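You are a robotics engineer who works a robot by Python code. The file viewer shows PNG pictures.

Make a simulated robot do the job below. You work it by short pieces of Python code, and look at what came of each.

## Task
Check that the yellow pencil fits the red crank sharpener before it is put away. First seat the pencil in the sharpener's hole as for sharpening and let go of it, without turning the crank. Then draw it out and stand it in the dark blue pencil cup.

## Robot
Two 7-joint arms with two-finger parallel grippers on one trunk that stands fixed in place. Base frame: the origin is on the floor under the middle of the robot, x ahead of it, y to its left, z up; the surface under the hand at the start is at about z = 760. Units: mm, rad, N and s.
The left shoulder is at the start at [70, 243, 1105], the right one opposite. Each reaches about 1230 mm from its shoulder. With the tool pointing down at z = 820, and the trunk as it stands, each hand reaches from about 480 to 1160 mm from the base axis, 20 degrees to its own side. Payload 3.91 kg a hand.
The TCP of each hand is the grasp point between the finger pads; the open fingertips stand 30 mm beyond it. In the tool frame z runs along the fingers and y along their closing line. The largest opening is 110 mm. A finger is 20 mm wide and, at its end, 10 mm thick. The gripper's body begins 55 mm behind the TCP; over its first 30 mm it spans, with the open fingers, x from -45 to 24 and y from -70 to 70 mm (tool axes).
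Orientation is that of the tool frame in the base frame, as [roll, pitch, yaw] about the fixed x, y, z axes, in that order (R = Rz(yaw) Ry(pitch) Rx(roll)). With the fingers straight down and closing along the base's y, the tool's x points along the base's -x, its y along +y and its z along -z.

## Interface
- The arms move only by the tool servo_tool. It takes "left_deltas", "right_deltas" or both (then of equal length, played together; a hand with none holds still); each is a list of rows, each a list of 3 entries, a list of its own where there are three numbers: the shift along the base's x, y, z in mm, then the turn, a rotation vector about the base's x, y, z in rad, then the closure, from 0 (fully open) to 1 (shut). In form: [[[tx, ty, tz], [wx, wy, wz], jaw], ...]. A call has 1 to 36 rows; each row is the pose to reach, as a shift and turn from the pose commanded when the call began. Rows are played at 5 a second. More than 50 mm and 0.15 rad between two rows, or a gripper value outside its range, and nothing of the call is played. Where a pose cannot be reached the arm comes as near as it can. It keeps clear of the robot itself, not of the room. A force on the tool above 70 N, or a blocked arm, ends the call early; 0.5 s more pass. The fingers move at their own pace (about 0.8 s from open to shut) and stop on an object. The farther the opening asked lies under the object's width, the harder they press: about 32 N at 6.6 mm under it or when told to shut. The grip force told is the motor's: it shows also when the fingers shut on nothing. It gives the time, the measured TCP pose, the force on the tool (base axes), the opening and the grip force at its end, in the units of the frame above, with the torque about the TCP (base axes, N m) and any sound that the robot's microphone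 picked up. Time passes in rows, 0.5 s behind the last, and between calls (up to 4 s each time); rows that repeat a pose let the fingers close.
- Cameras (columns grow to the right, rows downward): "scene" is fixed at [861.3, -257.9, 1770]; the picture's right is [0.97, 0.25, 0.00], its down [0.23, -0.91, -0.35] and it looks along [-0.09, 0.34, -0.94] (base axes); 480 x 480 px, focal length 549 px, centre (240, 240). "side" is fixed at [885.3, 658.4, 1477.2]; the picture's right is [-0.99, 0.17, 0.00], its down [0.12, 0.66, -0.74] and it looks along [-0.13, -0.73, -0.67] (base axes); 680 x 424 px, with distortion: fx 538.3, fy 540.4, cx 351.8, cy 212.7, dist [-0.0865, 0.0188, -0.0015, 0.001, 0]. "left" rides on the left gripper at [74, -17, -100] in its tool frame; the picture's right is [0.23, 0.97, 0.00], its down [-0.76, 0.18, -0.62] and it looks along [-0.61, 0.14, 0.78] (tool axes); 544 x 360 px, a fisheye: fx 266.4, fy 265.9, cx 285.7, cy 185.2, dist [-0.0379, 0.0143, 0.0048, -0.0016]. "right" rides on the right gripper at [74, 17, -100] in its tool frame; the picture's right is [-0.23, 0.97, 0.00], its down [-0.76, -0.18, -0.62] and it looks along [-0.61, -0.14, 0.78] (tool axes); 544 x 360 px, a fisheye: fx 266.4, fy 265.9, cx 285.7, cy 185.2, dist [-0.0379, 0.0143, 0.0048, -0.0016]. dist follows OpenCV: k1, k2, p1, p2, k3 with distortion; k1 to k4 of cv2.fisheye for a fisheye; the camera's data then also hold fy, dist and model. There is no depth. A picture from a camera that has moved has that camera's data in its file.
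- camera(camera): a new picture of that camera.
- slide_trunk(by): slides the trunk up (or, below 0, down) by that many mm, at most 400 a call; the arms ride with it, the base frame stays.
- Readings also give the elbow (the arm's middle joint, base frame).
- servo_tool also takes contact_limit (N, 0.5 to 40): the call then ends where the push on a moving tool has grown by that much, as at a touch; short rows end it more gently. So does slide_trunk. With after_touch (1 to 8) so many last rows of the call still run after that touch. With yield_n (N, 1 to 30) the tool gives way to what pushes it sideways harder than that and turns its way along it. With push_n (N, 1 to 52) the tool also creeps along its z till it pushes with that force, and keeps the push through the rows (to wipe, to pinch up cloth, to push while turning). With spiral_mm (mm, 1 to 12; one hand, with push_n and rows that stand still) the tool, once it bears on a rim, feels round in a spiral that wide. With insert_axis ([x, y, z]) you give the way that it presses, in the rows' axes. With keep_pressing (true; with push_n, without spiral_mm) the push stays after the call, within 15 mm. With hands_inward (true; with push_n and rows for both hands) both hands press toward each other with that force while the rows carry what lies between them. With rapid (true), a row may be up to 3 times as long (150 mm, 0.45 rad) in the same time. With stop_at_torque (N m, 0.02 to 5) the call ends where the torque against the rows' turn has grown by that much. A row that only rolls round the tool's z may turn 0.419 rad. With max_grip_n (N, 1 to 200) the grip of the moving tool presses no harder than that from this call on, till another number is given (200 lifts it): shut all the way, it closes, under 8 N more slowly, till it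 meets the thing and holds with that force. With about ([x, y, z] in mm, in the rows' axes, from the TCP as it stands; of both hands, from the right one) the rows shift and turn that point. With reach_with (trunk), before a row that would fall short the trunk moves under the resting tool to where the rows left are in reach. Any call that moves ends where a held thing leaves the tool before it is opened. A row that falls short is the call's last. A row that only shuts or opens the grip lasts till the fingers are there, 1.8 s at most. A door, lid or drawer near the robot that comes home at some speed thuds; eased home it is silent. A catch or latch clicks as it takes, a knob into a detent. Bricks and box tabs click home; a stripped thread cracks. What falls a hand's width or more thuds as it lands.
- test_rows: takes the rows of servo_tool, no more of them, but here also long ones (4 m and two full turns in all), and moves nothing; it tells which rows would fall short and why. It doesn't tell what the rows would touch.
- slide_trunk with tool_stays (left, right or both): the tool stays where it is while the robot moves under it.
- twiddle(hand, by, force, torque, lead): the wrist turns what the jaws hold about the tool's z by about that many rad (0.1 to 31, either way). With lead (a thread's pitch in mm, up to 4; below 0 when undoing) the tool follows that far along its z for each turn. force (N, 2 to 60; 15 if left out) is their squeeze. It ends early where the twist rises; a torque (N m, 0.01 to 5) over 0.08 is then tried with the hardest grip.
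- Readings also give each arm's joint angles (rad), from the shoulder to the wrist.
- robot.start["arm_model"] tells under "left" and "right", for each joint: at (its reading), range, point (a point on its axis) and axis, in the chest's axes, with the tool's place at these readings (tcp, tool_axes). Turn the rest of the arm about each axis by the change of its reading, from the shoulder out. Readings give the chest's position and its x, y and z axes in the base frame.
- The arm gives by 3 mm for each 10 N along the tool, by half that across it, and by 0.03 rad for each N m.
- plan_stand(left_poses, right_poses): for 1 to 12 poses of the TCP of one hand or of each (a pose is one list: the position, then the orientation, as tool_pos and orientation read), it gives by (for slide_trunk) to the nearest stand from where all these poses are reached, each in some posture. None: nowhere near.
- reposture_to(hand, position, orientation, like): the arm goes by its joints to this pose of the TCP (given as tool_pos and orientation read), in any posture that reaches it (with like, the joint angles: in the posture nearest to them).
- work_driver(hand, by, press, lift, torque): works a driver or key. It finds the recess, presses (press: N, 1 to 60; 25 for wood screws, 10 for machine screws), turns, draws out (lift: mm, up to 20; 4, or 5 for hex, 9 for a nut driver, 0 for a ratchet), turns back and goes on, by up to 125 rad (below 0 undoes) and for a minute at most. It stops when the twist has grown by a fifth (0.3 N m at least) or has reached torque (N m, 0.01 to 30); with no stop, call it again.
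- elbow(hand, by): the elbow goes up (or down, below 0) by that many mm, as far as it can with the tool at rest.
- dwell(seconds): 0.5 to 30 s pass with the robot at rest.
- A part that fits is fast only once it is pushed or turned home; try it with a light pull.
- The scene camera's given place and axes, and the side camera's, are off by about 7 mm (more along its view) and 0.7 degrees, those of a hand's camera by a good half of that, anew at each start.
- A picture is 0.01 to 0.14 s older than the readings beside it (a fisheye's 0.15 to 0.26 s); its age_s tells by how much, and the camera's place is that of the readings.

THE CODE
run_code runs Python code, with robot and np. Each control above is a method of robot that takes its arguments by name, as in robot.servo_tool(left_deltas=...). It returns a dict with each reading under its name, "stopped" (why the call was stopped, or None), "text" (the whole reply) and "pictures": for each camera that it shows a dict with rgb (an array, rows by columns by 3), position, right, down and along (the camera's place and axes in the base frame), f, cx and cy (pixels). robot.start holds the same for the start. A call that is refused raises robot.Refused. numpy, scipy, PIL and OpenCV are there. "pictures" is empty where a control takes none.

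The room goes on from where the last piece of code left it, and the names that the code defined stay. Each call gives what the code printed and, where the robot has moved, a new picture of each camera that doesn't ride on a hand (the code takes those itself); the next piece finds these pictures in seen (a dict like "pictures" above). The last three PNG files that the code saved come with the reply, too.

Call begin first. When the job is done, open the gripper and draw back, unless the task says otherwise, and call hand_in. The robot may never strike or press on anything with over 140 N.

Request:
begin()

```text
The code runs in /workdir/runs/start0.
clock: 0.0
left_tool_pos: [586.4, 259.5, 1140.3]
left_orientation: [3.141, -0.002, -3.14]
left_wrist_force: [0.8, 0.1, -0.3]
left_wrist_torque: [0.0, -0.01, 0.0]
left_grip_width: 110.3
left_gripper_force: 0.0
left_joint angles: [1.538, 0.974, -1.016, 2.162, 1.859, -2.011, 1.248]
left_elbow: [400.2, 671.6, 1113.3]
right_tool_pos: [745.3, -287.2, 1145.2]
right_orientation: [3.141, -0.003, -3.141]
right_wrist_force: [0.0, -0.1, -0.3]
right_wrist_torque: [-0.02, 0.02, 0.02]
right_grip_width: 110.2
right_gripper_force: 0.0
right_joint angles: [1.576, 0.867, -1.115, 1.799, 1.679, -2.012, 0.956]
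right_elbow: [444.1, -633.2, 1121.5]
trunk travel left (down, up): [-550.0, 390.0]
chest position: [10.1, 1.8, 1103.9]
chest axes: [[1.0, 0.0, -0.0091], [0.0, 1.0, -0.0001], [0.0091, 0.0001, 1.0]]
at 0 s; pictures: scene, side
```

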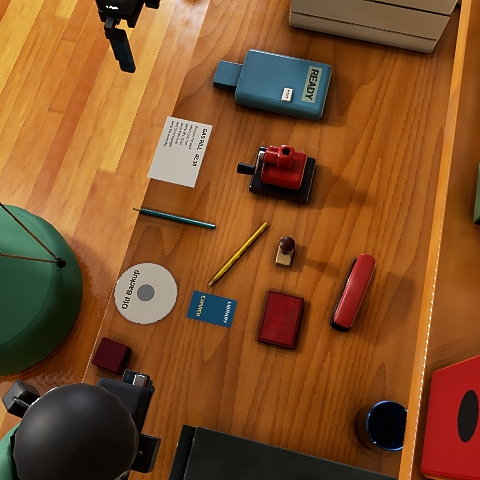

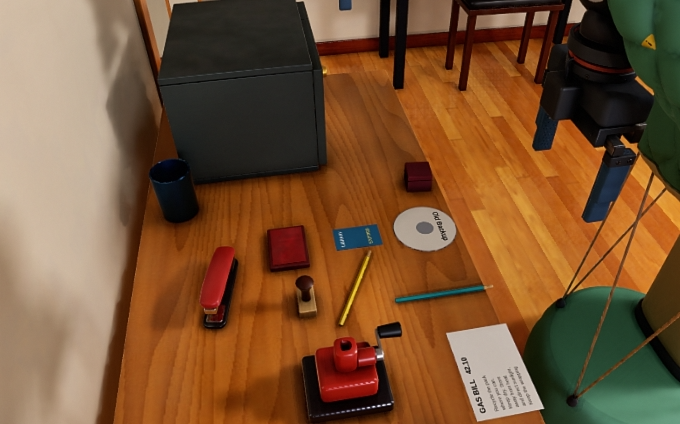

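```python
import cv2, numpy as np
from PIL import Image
print(robot.start.keys())
for k,v in robot.start['pictures'].items():
    print(k,{a:(b if a!='rgb' else b.shape) for a,b in v.items()})
print(robot.start['arm_model'])
def save(name,img,box=None,s=1):
    im=img
    if box: im=im[box[1]:box[3],box[0]:box[2]]
    if s!=1: im=cv2.resize(im,None,fx=s,fy=s,interpolation=cv2.INTER_CUBIC)
    Image.fromarray(im).save(name)
P0=robot.start['pictures']
save('a.png',P0['scene']['rgb'],(180,120,340,300),6)
save('b.png',P0['side']['rgb'],(270,230,430,424),5)
```

```text
dict_keys(['stopped', 'text', 'clock', 'left_tool_pos', 'left_orientation', 'left_wrist_force', 'left_wrist_torque', 'left_grip_width', 'left_gripper_force', 'left_joint angles', 'left_elbow', 'right_tool_pos', 'right_orientation', 'right_wrist_force', 'right_wrist_torque', 'right_grip_width', 'right_gripper_force', 'right_joint angles', 'right_elbow', 'trunk travel left (down, up)', 'chest position', 'chest axes', 'pictures', 'arm_model'])
scene {'position': array([ 861.3, -257.9, 1770. ]), 'right': array([0.9684, 0.2493, 0.    ]), 'down': array([ 0.2332, -0.906 , -0.3533]), 'along': array([-0.0881,  0.3422, -0.9355]), 'f': 549.2, 'cx': 240.0, 'cy': 240.0, 'age_s': 0.119, 'rgb': (480, 480, 3)}
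right {'position': array([ 672.9, -268.9, 1245.2]), 'right': array([ 0.2268,  0.9739, -0.0016]), 'down': array([ 0.7621, -0.1765,  0.6229]), 'along': array([ 0.6064, -0.1425, -0.7822]), 'f': 266.4, 'cx': 285.7, 'cy': 185.2, 'fy': 265.9, 'dist': array([-0.0379,  0.0143,  0.0048, -0.0016]), 'model': 'fisheye', 'age_s': 0.183, 'rgb': (360, 544, 3)}
left {'position': array([ 513.9,  242.2, 1241.4]), 'right': array([-2.258e-01,  9.742e-01,  5.000e-04]), 'down': array([0.7626, 0.1763, 0.6224]), 'along': array([ 0.6063,  0.1409, -0.7827]), 'f': 266.4, 'cx': 285.7, 'cy': 185.2, 'fy': 265.9, 'dist': array([-0.0379,  0.0143,  0.0048, -0.0016]), 'model': 'fisheye', 'age_s': 0.234, 'rgb': (360, 544, 3)}
side {'position': array([ 885.3,  658.4, 1477.2]), 'right': array([-0.9852,  0.1714,  0.    ]), 'down': array([ 0.1151,  0.6613, -0.7413]), 'along': array([-0.1271, -0.7303, -0.6712]), 'f': 538.3, 'cx': 351.8, 'cy': 212.7, 'fy': 540.4, 'dist': array([-0.0865,  0.0188, -0.0015,  0.001 ,  0.    ]), 'model': 'radial', 'age_s': 0.116, 'rgb': (424, 680, 3)}
{'left': {'at': [1.53729, 0.97424, -1.01648, 2.16316, 1.85965, -2.01044, 1.24721], 'range': [[-1.15192, 2.96706], [-0.40143, 2.56563], [-2.56563, 2.56563], [0.03491, 2.51327], [-2.86234, 2.86234], [-2.00713, 2.00713], [-3.00197, 3.00197]], 'point': [[60.0, 155.7, 1.3], [60.0, 242.4, 1.3], [151.1, 376.6, -0.9], [390.3, 672.0, 12.9], [467.2, 550.5, 91.7], [562.4, 259.2, 237.6], [563.3, 259.2, 182.6]], 'axis': [[0.0, -1.0, -0.0001], [0.0243, -0.0001, 0.9997], [-0.5617, -0.8272, 0.0136], [0.4147, -0.2957, -0.8606], [-0.2804, 0.8582, -0.43], [-0.948, -0.318, -0.0166], [-0.0172, -0.0007, 0.9999]], 'slides': [False, False, False, False, False, False, False], 'tcp': [565.7, 259.3, 47.7], 'tool_axes': [[-0.9999, 0.0, -0.0172], [-0.0001, 1.0, 0.0007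], [0.0172, 0.0007, -0.9999]]}, 'right': {'at': [1.57638, 0.86673, -1.11509, 1.79909, 1.67866, -2.01271, 0.95574], 'range': [[-1.15192, 2.96706], [-0.40143, 2.56563], [-2.56563, 2.56563], [0.03491, 2.51327], [-2.86234, 2.86234], [-2.00713, 2.00713], [-3.00197, 3.00197]], 'point': [[60.0, -156.0, 1.3], [60.0, -242.6, 1.3], [165.0, -366.3, 2.8], [435.1, -633.3, 23.1], [546.3, -538.0, 96.9], [720.7, -287.3, 245.0], [721.7, -287.3, 190.0]], 'axis': [[0.0, -1.0, -0.0001], [0.0147, 0.0001, -0.9999], [0.6472, -0.7623, 0.0094], [-0.3486, -0.2849, 0.8929], [0.5139, 0.7386, 0.4363], [0.8168, -0.5768, 0.0143], [0.0172, -0.0005, -0.9999]], 'slides': [False, False, False, False, False, False, False], 'tcp': [724.0, -287.3, 55.0], 'tool_axes': [[-0.9999, -0.0004, -0.0172], [-0.0004, 1.0, -0.0005], [0.0172, -0.0005, -0.9999]]}}
at 0 s; pictures: a.png, b.png
```

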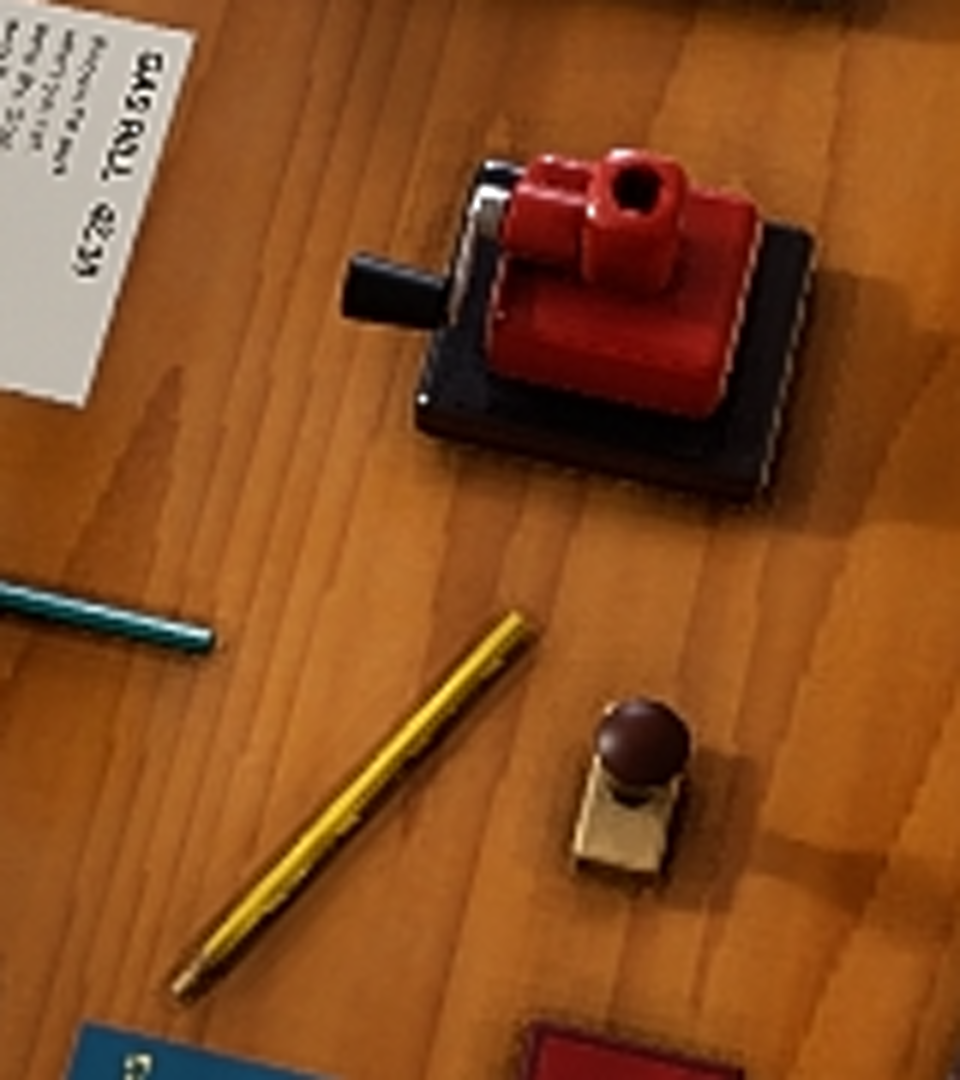

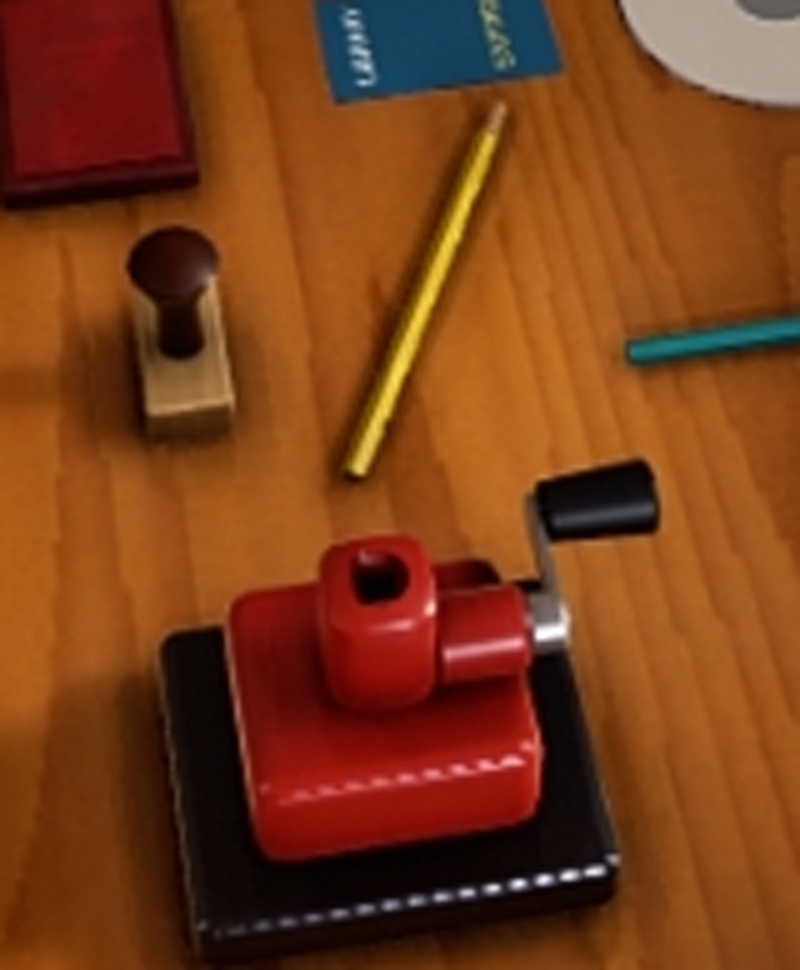

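```python
from scipy.spatial.transform import Rotation as Rot
def ray(c,u,v):
    m=c.get('model')
    K=np.array([[c['f'],0,c['cx']],[0,c.get('fy',c['f']),c['cy']],[0,0,1.]])
    pt=np.array([[[u,v]]],float)
    if m=='fisheye': x,y=cv2.fisheye.undistortPoints(pt,K,np.array(c['dist'],float))[0,0]
    elif m=='radial': x,y=cv2.undistortPoints(pt,K,np.array(c['dist'],float))[0,0]
    else: x,y=(u-c['cx'])/c['f'],(v-c['cy'])/c['f']
    d=x*c['right']+y*c['down']+c['along']
    return np.array(c['position'],float),d/np.linalg.norm(d)
def proj(c,P):
    P=np.atleast_2d(P)-c['position']
    Q=np.stack([P@c['right'],P@c['down'],P@c['along']],1)
    K=np.array([[c['f'],0,c['cx']],[0,c.get('fy',c['f']),c['cy']],[0,0,1.]])
    m=c.get('model')
    if m=='fisheye':
        r=np.hypot(Q[:,0],Q[:,1]); th=np.arctan2(r,Q[:,2]); k=c['dist']
        td=th*(1+k[0]*th**2+k[1]*th**4+k[2]*th**6+k[3]*th**8)
        return np.stack([K[0,0]*td*Q[:,0]/r+K[0,2],K[1,1]*td*Q[:,1]/r+K[1,2]],1)
    d=np.array(c['dist'],float) if m=='radial' else np.zeros(5)
    return cv2.projectPoints(Q,np.zeros(3),np.zeros(3),K,d)[0][:,0]
def onz(c,u,v,z):
    o,d=ray(c,u,v); return o+d*(z-o[2])/d[2]
def tri(obs):
    A=np.zeros((3,3));b=np.zeros(3);R=[]
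    for c,u,v in obs:
        o,d=ray(c,u,v);M=np.eye(3)-np.outer(d,d);A+=M;b+=M@o;R.append((o,M))
    p=np.linalg.solve(A,b)
    return p,[round(float(np.linalg.norm(M@(p-o))),1) for o,M in R]
np.set_printoptions(precision=3,suppress=True)
sc,sd=P0['scene'],P0['side']
def S(x,y): return (sc,180+(x+.5)/6-.5,120+(y+.5)/6-.5)
def D(x,y): return (sd,270+(x+.5)/5-.5,230+(y+.5)/5-.5)
print('hole',tri([S(635,187),D(380,575)]))
print('blunt',tri([S(520,620),D(355,470)]))
print('tip',tri([S(178,992),D(501,103)]))
print('stamp',tri([S(643,738),D(173,258)]))
print('knob',tri([S(350,287),D(650,497)]))
print('cup',tri([(sc,388,425),(sd,169,170)]))
save('a.png',P0['scene']['rgb'],(320,360,460,480),6)
save('b.png',P0['right']['rgb'],None,2)
save('c.png',P0['left']['rgb'],None,2)
```

```text
hole (array([819.402, 259.066, 879.334]), [4.7, 4.7])
blunt (array([811.917, 151.814, 778.638]), [3.2, 3.2])
tip (array([736.568,   2.963, 779.361]), [1.9, 1.9])
stamp (array([860.444, 101.304, 832.455]), [3.7, 3.7])
knob (array([736.902, 222.243, 843.192]), [3.4, 3.4])
cup (array([1079.45 , -169.054,  874.683]), [4.6, 4.6])
at 0 s; pictures: a.png, b.png, c.png
```

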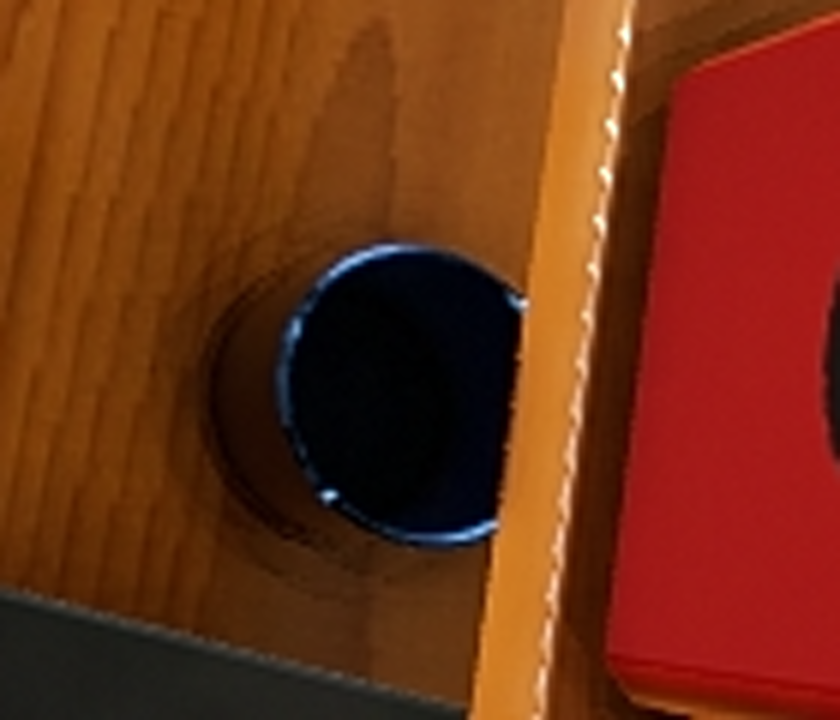

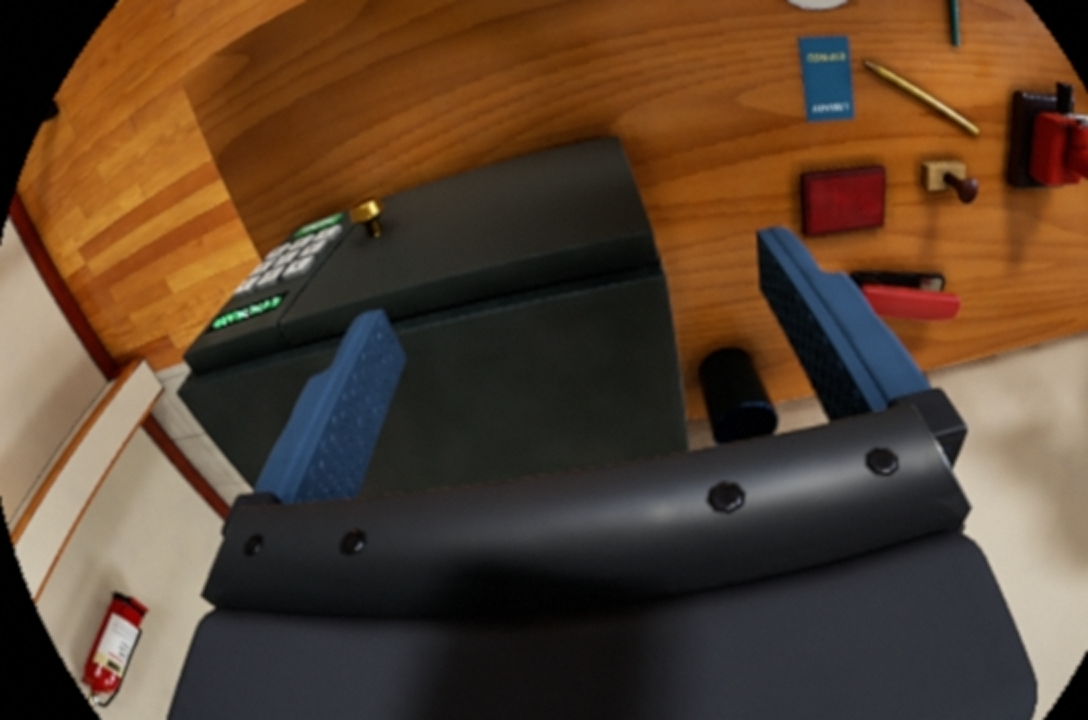

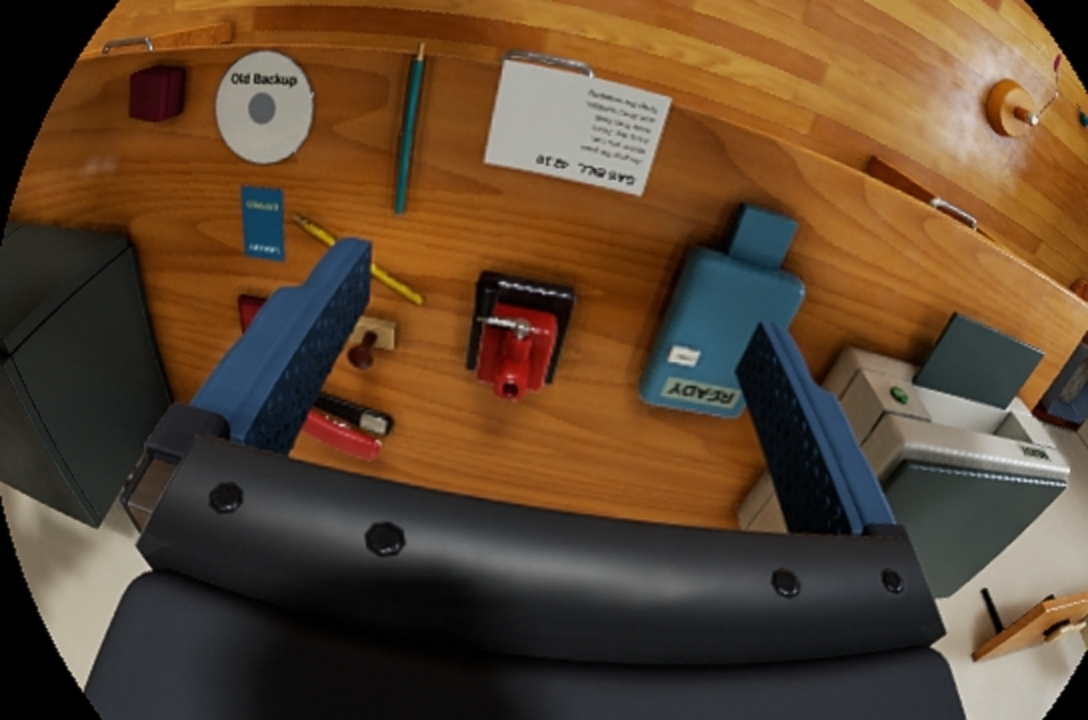

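```python
ST={'last':robot.start}
JAW={'left':0.0,'right':0.0}
def pose(h):
    r=ST['last']; return np.array(r[h+'_tool_pos'],float),Rot.from_euler('xyz',r[h+'_orientation']).as_matrix()
def mkR(z,x=None,y=None):
    z=np.array(z,float);z/=np.linalg.norm(z)
    if x is not None:
        x=np.array(x,float);x=x-z*(x@z);x/=np.linalg.norm(x);y=np.cross(z,x)
    else:
        y=np.array(y,float);y=y-z*(y@z);y/=np.linalg.norm(y);x=np.cross(y,z)
    return np.stack([x,y,z],1)
def rows_to(h,p=None,R=None,jaw=None,step=30,rstep=0.1,hold=1,n=None):
    p0,R0=pose(h)
    dp=np.zeros(3) if p is None else np.array(p,float)-p0
    w=np.zeros(3) if R is None else Rot.from_matrix(R@R0.T).as_rotvec()
    j=JAW[h] if jaw is None else jaw
    if n is None: n=int(max(1,np.ceil(np.linalg.norm(dp)/step),np.ceil(np.linalg.norm(w)/rstep)))
    n=min(n,36-hold)
    rows=[[(dp*(i+1)/n).tolist(),(w*(i+1)/n).tolist(),float(j)] for i in range(n)]
    return rows+[rows[-1]]*hold
def rep(h,r=None):
    r=r or ST['last']
    print(h,'pos',r[h+'_tool_pos'],'ori',r[h+'_orientation'],'F',r[h+'_wrist_force'],'T',r[h+'_wrist_torque'],'w',r[h+'_grip_width'],'gf',r[h+'_gripper_force'],'\n   q',r[h+'_joint angles'],'elb',r[h+'_elbow'],'chest',r.get('chest position'),'stopped',r['stopped'])
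def servo(h,rows,**kw):
    r=robot.servo_tool(**{h+'_deltas':rows},**kw)
    ST['last']=r; JAW[h]=rows[-1][2]; rep(h,r)
    for l in r['text'].split('\n'):
        if not (l.startswith('left_') or l.startswith('right_') or l.startswith('chest') or l.startswith('trunk') or l.startswith('clock')): print('   |',l)
    return r
def move(h,p=None,R=None,jaw=None,step=30,rstep=0.1,hold=1,n=None,**kw):
    return servo(h,rows_to(h,p,R,jaw,step,rstep,hold,n),**kw)
def test(h,p=None,R=None,**k):
    r=robot.test_rows(**{h+'_deltas':rows_to(h,p,R,**k)}); print(r['text']); return r
def cam(c):
    r=robot.camera(camera=c); return r['pictures'][c]
R1=mkR([1,-0.35,-0.6],x=[0,0,-1])
print(R1)
test('left',[620,200,1140],R1)
```

```text
[[-0.465  0.33   0.821]
 [ 0.163  0.944 -0.287]
 [-0.87   0.    -0.493]]
every row is in reach
at 0 s; pictures: scene, side
```

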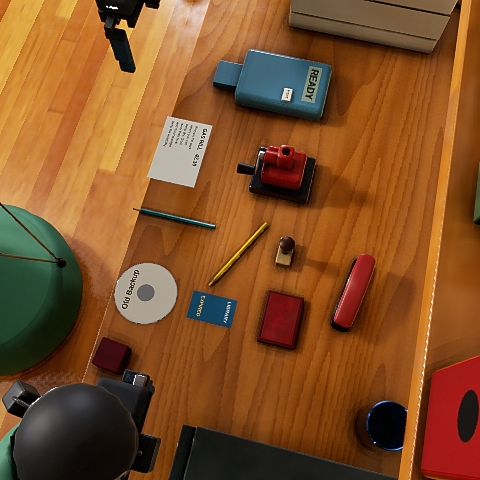

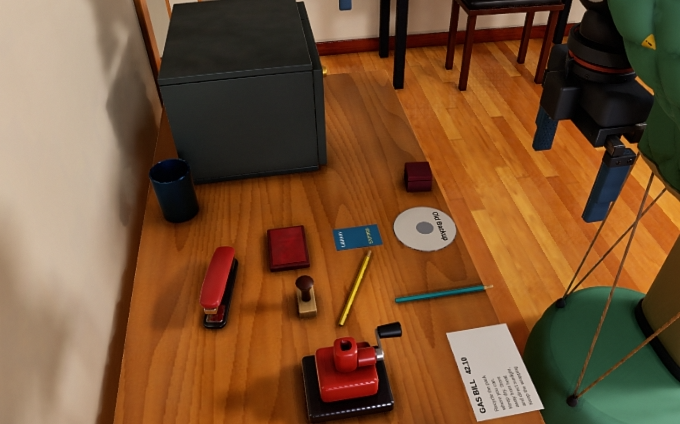

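```python
move('left',[620,200,1140],R1)
L1=cam('left'); save('a.png',L1['rgb'],None,2); print(L1['position'],L1['along'])
```

```text
left pos [621.0, 201.9, 1141.5] ori [3.138, 1.054, 2.8] F [1.6, -0.8, 0.1] T [0.0, 0.0, 0.01] w 110.3 gf 0.0 
   q [1.419, 1.126, -1.037, 2.489, 0.944, -1.29, 1.04] elb [332.0, 716.1, 1087.4] chest [8.3, 0.3, 1107.5] stopped None
   | left joints allow a turn about the tool's z of: [4.189, -2.618]
[ 498.   227.2 1128.5] [ 0.971 -0.192  0.142]
at 4 s; pictures: scene, side, a.png
```

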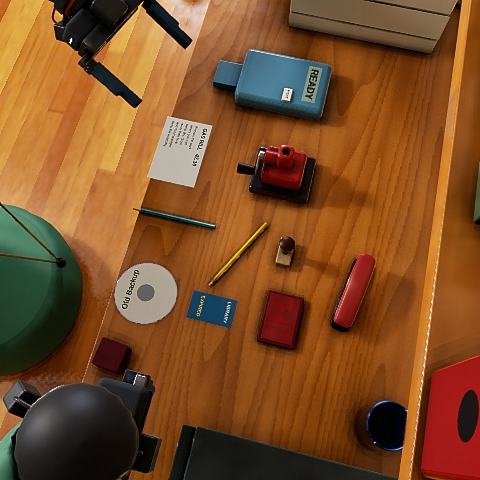

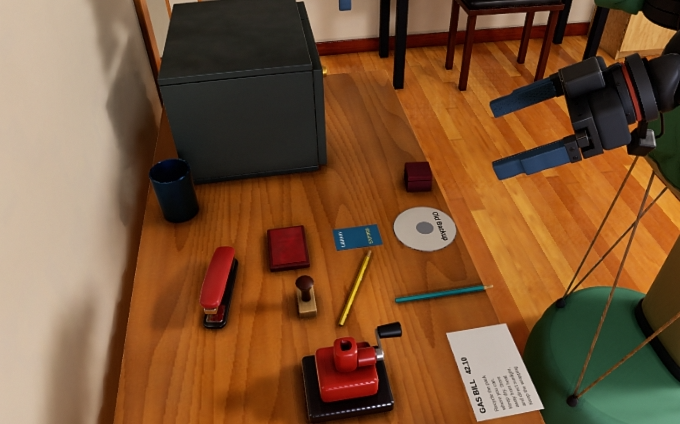

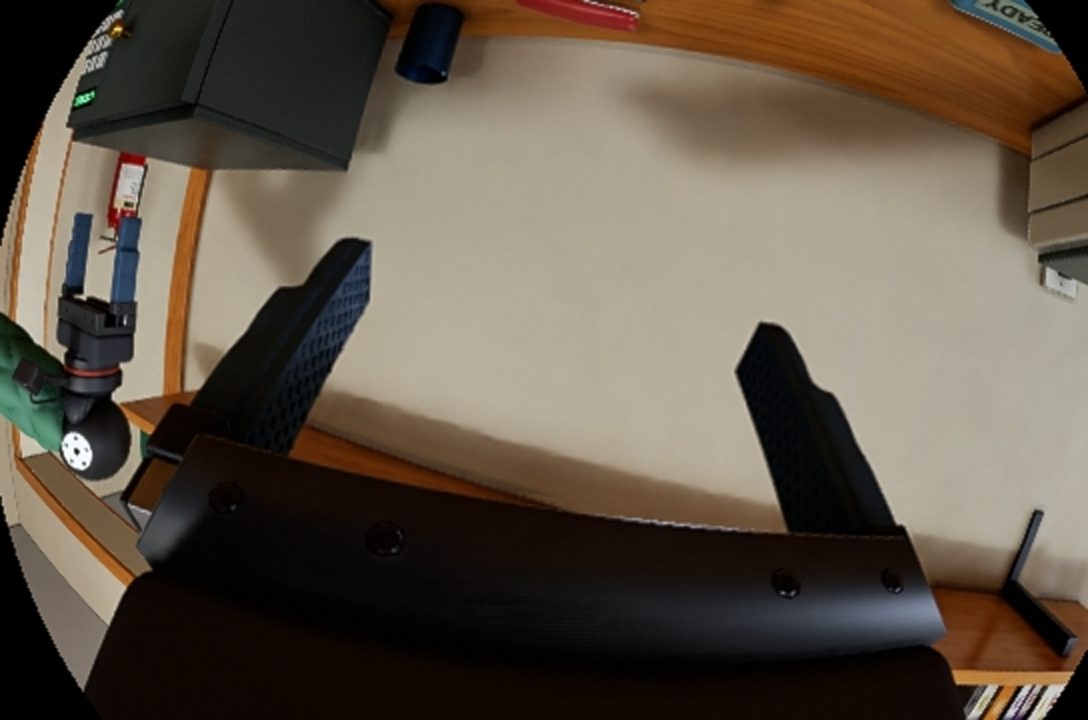

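```python
o,d1=ray(sc,463,0);_,d2=ray(sc,400,479);n=np.cross(d1,d2)
for uv in [(500,341),(530,341),(62,203)]:
    a,d=ray(L1,*uv);t=((o-a)@n)/(d@n);print('shelf',a+t*d)
Rr=P0['right']
print('safe top fl',tri([(sd,313,68),(L1,99,52),(Rr,331,136)]))
print('safe top bl',tri([(sd,160,83),(L1,174,84)]))
print('safe bot fl',onz(sd,326,169,762),onz(Rr,306,70,762))
print('safe bot bl',onz(sd,192,183,762))
print('cup',tri([(sc,388,425),(sd,169,170),(L1,211,36),(Rr,373,211)]))
Ll=P0['left']
print('hole',tri([S(635,187),D(380,575),(Ll,255,194.5)]))
print('blunt',tri([S(520,620),D(355,470),(Ll,210.5,150),(Rr,488,66)]))
print('tip',tri([S(178,992),D(501,103),(Ll,147,108),(Rr,432.5,31)]))
print('blunt',tri([(Ll,210.5,150),(Rr,488,66)]))
print('tip',tri([(Ll,147,108),(Rr,432.5,31)]))
```

```text
shelf [ 941.695  710.524 1436.22 ]
shelf [ 940.425  826.456 1436.39 ]
shelf [ 958.403 -598.081 1425.572]
safe top fl (array([ 803.278, -252.234, 1005.828]), [5.8, 6.0, 2.6])
safe top bl (array([1076.774, -246.367, 1011.434]), [0.2, 0.2])
safe bot fl [ 780.98 -268.35  762.  ] [ 793.993 -259.902  762.   ]
safe bot bl [1068.624 -270.101  762.   ]
cup (array([1080.691, -172.311,  866.38 ]), [5.4, 7.3, 3.7, 6.5])
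hole (array([820.701, 258.777, 882.895]), [5.9, 4.3, 2.9])
blunt (array([815.276, 149.216, 774.041]), [8.0, 0.8, 4.3, 8.3])
tip (array([739.443,   0.952, 774.499]), [6.2, 2.5, 5.1, 7.2])
blunt (array([823.069, 149.267, 764.843]), [2.1, 2.1])
tip (array([745.538,  -0.228, 765.135]), [1.8, 1.8])
at 4 s; pictures: none, as the robot has not moved
```

```python
Rdown=mkR([0,0,-1],x=[-1,0,0])
V=[]
move('left',[800,270,1060],Rdown)
move('left',[850,276,965],Rdown,hold=3)
c=cam('left');V.append(c); save('a.png',c['rgb'],None,2)
```

```text
left pos [797.9, 268.5, 1059.7] ori [3.14, 0.003, -3.138] F [-0.5, -0.3, -0.9] T [0.01, 0.01, 0.02] w 110.3 gf 0.0 
   q [1.569, 0.84, -1.283, 1.733, 1.606, -1.847, 0.899] elb [455.7, 622.7, 1118.3] chest [11.7, -0.1, 1107.0] stopped None
   | left joints allow a turn about the tool's z of: [3.84, -2.094]
left pos [848.1, 278.2, 966.5] ori [3.14, 0.0, 3.135] F [-1.3, 0.1, 0.1] T [0.01, -0.02, -0.01] w 110.3 gf 0.1 
   q [1.501, 0.806, -1.353, 1.621, 1.522, -1.735, 0.801] elb [468.6, 608.1, 1081.4] chest [10.3, 0.2, 1102.0] stopped None
   | left joints allow a turn about the tool's z of: [3.665, -2.094]
at 9 s; pictures: scene, side, a.png
```

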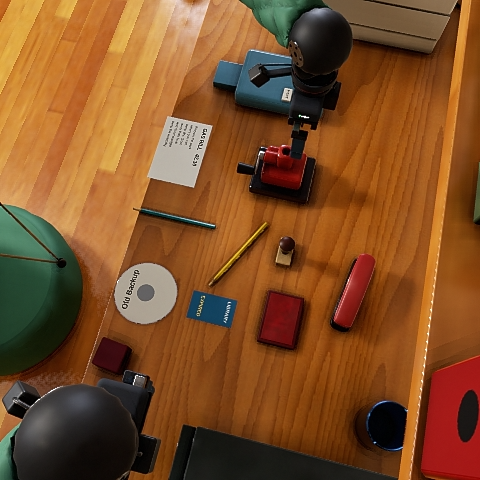

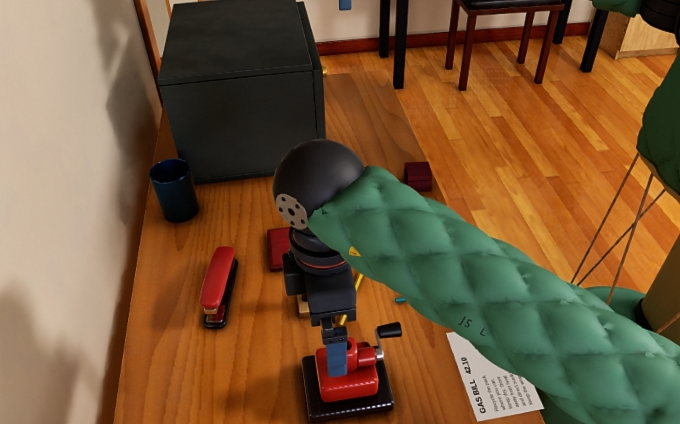

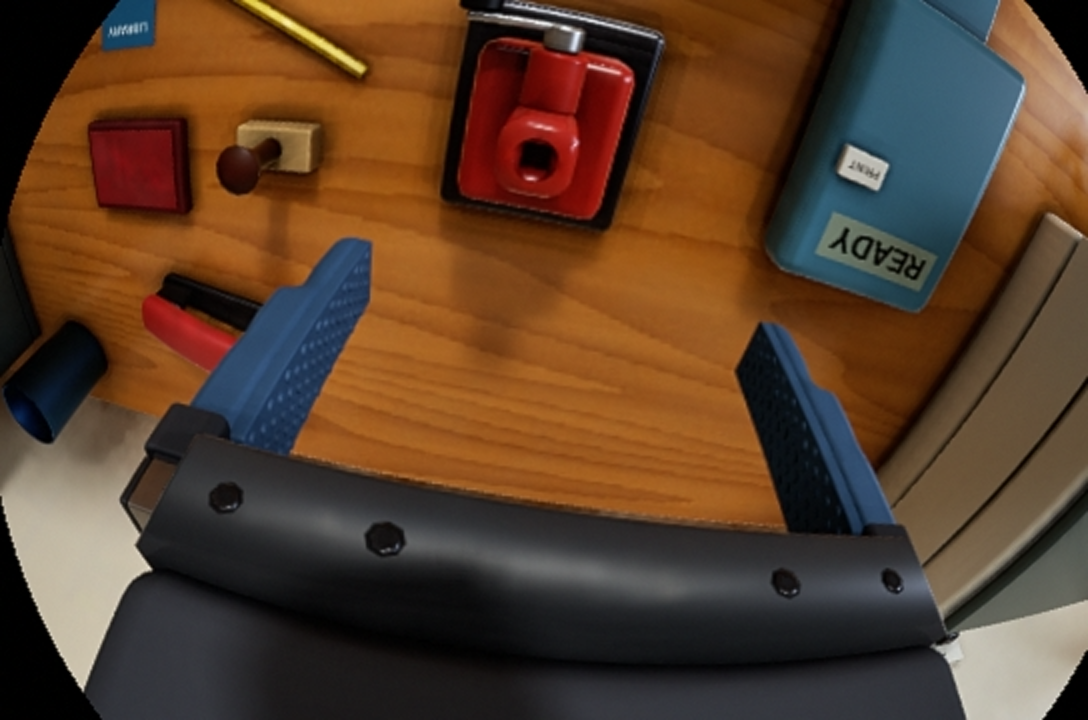

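```python
def cam(h):
    r=robot.camera(camera=h); c=dict(r['pictures'][h])
    if h in('left','right'):
        if h+'_tool_pos' in r: ST['last']={**ST['last'],**r}
        c['tp'],c['tR']=pose(h)
    return c
V[0]['tp'],V[0]['tR']=pose('left')
def Ryaw(deg): return Rot.from_euler('z',deg,degrees=True).as_matrix()@Rdown
move('left',[780,200,965],Ryaw(0),hold=3); V.append(cam('left'))
move('left',[800,190,965],Ryaw(60),hold=3); V.append(cam('left'))
move('left',[830,200,965],Ryaw(-60),hold=3); V.append(cam('left'))
for i,n in zip((1,2,3),'abc'): save(n+'.png',V[i]['rgb'],None,2)
```

```text
left pos [781.2, 199.5, 963.3] ori [3.139, -0.001, -3.137] F [-0.7, -0.9, 0.5] T [0.0, 0.01, -0.02] w 110.3 gf 0.1 
   q [1.489, 0.78, -1.349, 1.803, 1.543, -1.742, 1.016] elb [480.2, 597.6, 1076.7] chest [10.1, -0.1, 1101.6] stopped None
   | left joints allow a turn about the tool's z of: [4.014, -1.92]
left pos [799.8, 187.7, 966.9] ori [-3.136, 0.005, -2.097] F [0.4, 0.1, 0.1] T [0.01, -0.02, 0.02] w 110.3 gf 0.1 
   q [1.506, 0.745, -1.353, 1.754, 1.541, -1.742, 2.046] elb [491.0, 582.0, 1074.7] chest [10.5, 0.2, 1095.1] stopped None
   | left joints allow a turn about the tool's z of: [4.887, -0.873]
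left pos [830.9, 200.5, 963.8] ori [-3.142, -0.007, 2.096] F [0.3, -0.2, 0.4] T [0.03, -0.04, 0.03] w 110.3 gf 0.0 
   q [1.515, 0.726, -1.37, 1.669, 1.536, -1.738, -0.112] elb [497.6, 572.7, 1081.2] chest [12.0, -0.7, 1098.5] stopped None
   | left joints allow a turn about the tool's z of: [2.793, -3.142]
at 18 s; pictures: scene, side, a.png, b.png, c.png
```

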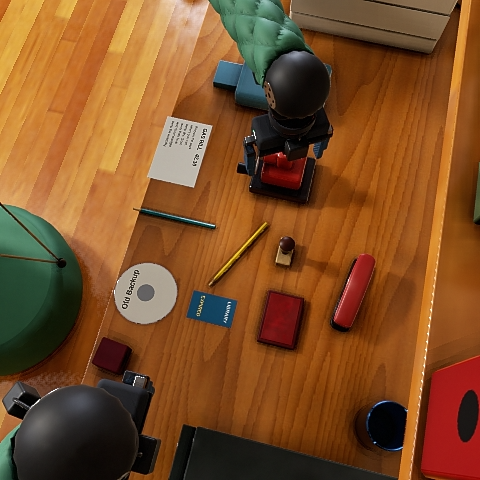

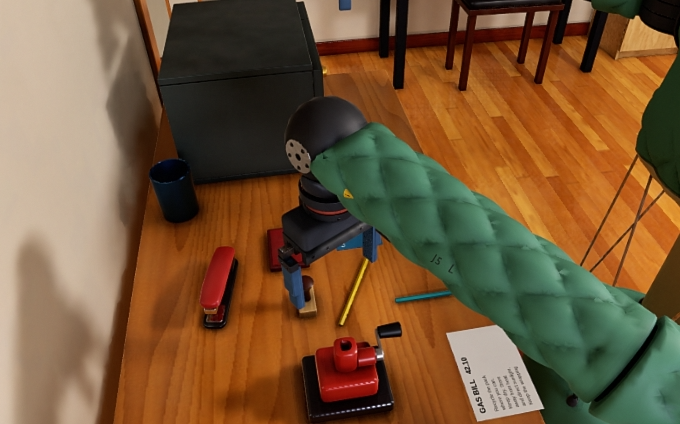

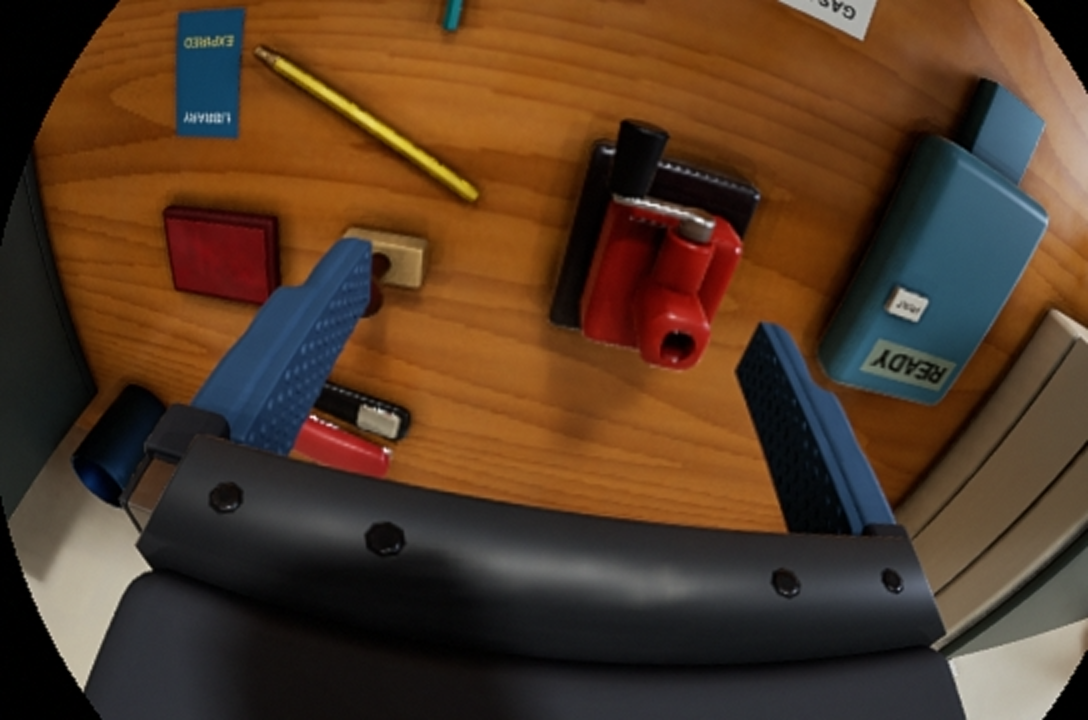

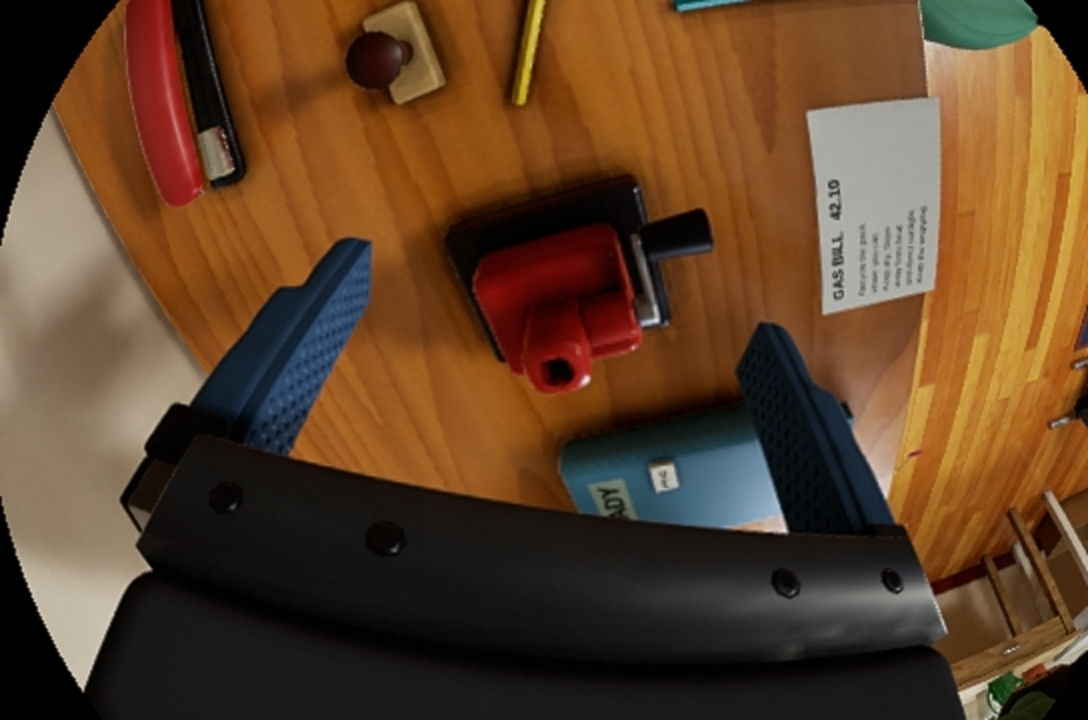

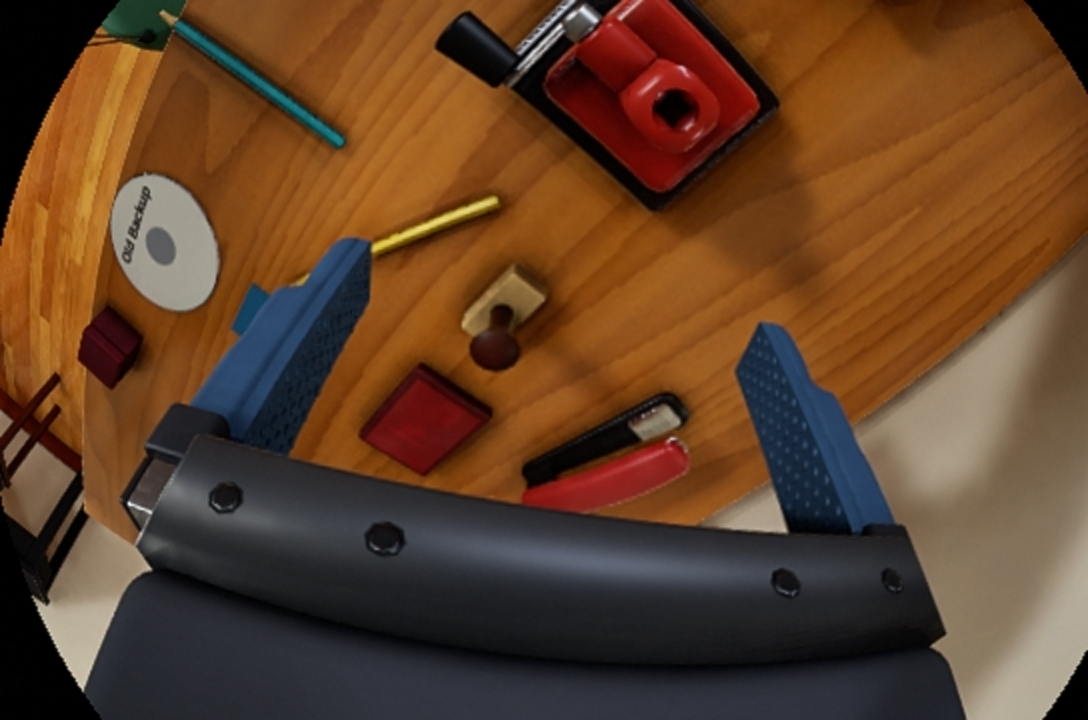

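```python
move('left',[810,215,965],Ryaw(-117),hold=3); V.append(cam('left'))
move('left',[780,85,930],Ryaw(-117),hold=3); V.append(cam('left'))
for i,n in zip((4,5),'ab'): save(n+'.png',V[i]['rgb'],None,2)
def crop(c,u,v,r=25,s=8):
    M=np.array([[s,0,-(u-r)*s],[0,s,-(v-r)*s]],float)
    return cv2.warpAffine(c['rgb'],M,(2*r*s,2*r*s),flags=cv2.INTER_CUBIC)
def crops(name,items,r=25,s=8,cols=3,gamma=1.0):
    ims=[crop(c,u,v,r,s) for c,u,v in items]
    while len(ims)%cols: ims.append(np.zeros_like(ims[0]))
    im=np.vstack([np.hstack(ims[i:i+cols]) for i in range(0,len(ims),cols)])
    if gamma!=1: im=(255*(im/255.)**gamma).astype(np.uint8)
    Image.fromarray(im).save(name)
H=tri([(V[0],268,79),(V[1],338.5,173.5),(V[2],279,186),(V[3],337,53)]);print(H)
crops('c.png',[(c,*proj(c,H[0])[0]) for c in V[:5]]+[(V[1],133,27)],gamma=0.7)
```

```text
left pos [808.8, 215.5, 965.4] ori [3.141, 0.006, 1.102] F [0.5, -1.1, 1.0] T [-0.01, -0.02, 0.0] w 110.3 gf 0.1 
   q [1.538, 0.775, -1.377, 1.726, 1.569, -1.733, -1.093] elb [482.6, 595.0, 1079.8] chest [10.3, -0.7, 1083.9] stopped None
   | left joints allow a turn about the tool's z of: [1.745, -4.014]
left pos [784.1, 86.6, 929.1] ori [-3.14, 0.001, 1.1] F [-0.8, -0.5, -0.8] T [-0.02, 0.01, 0.02] w 110.3 gf 0.0 
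   q [1.513, 0.611, -1.407, 1.758, 1.543, -1.703, -0.899] elb [536.1, 521.6, 1061.6] chest [10.9, -0.9, 1079.4] stopped None
   | left joints allow a turn about the tool's z of: [2.094, -3.84]
(array([829.094, 259.216, 878.115]), [1.5, 0.7, 0.6, 1.3])
at 24 s; pictures: scene, side, a.png, b.png, c.png
```

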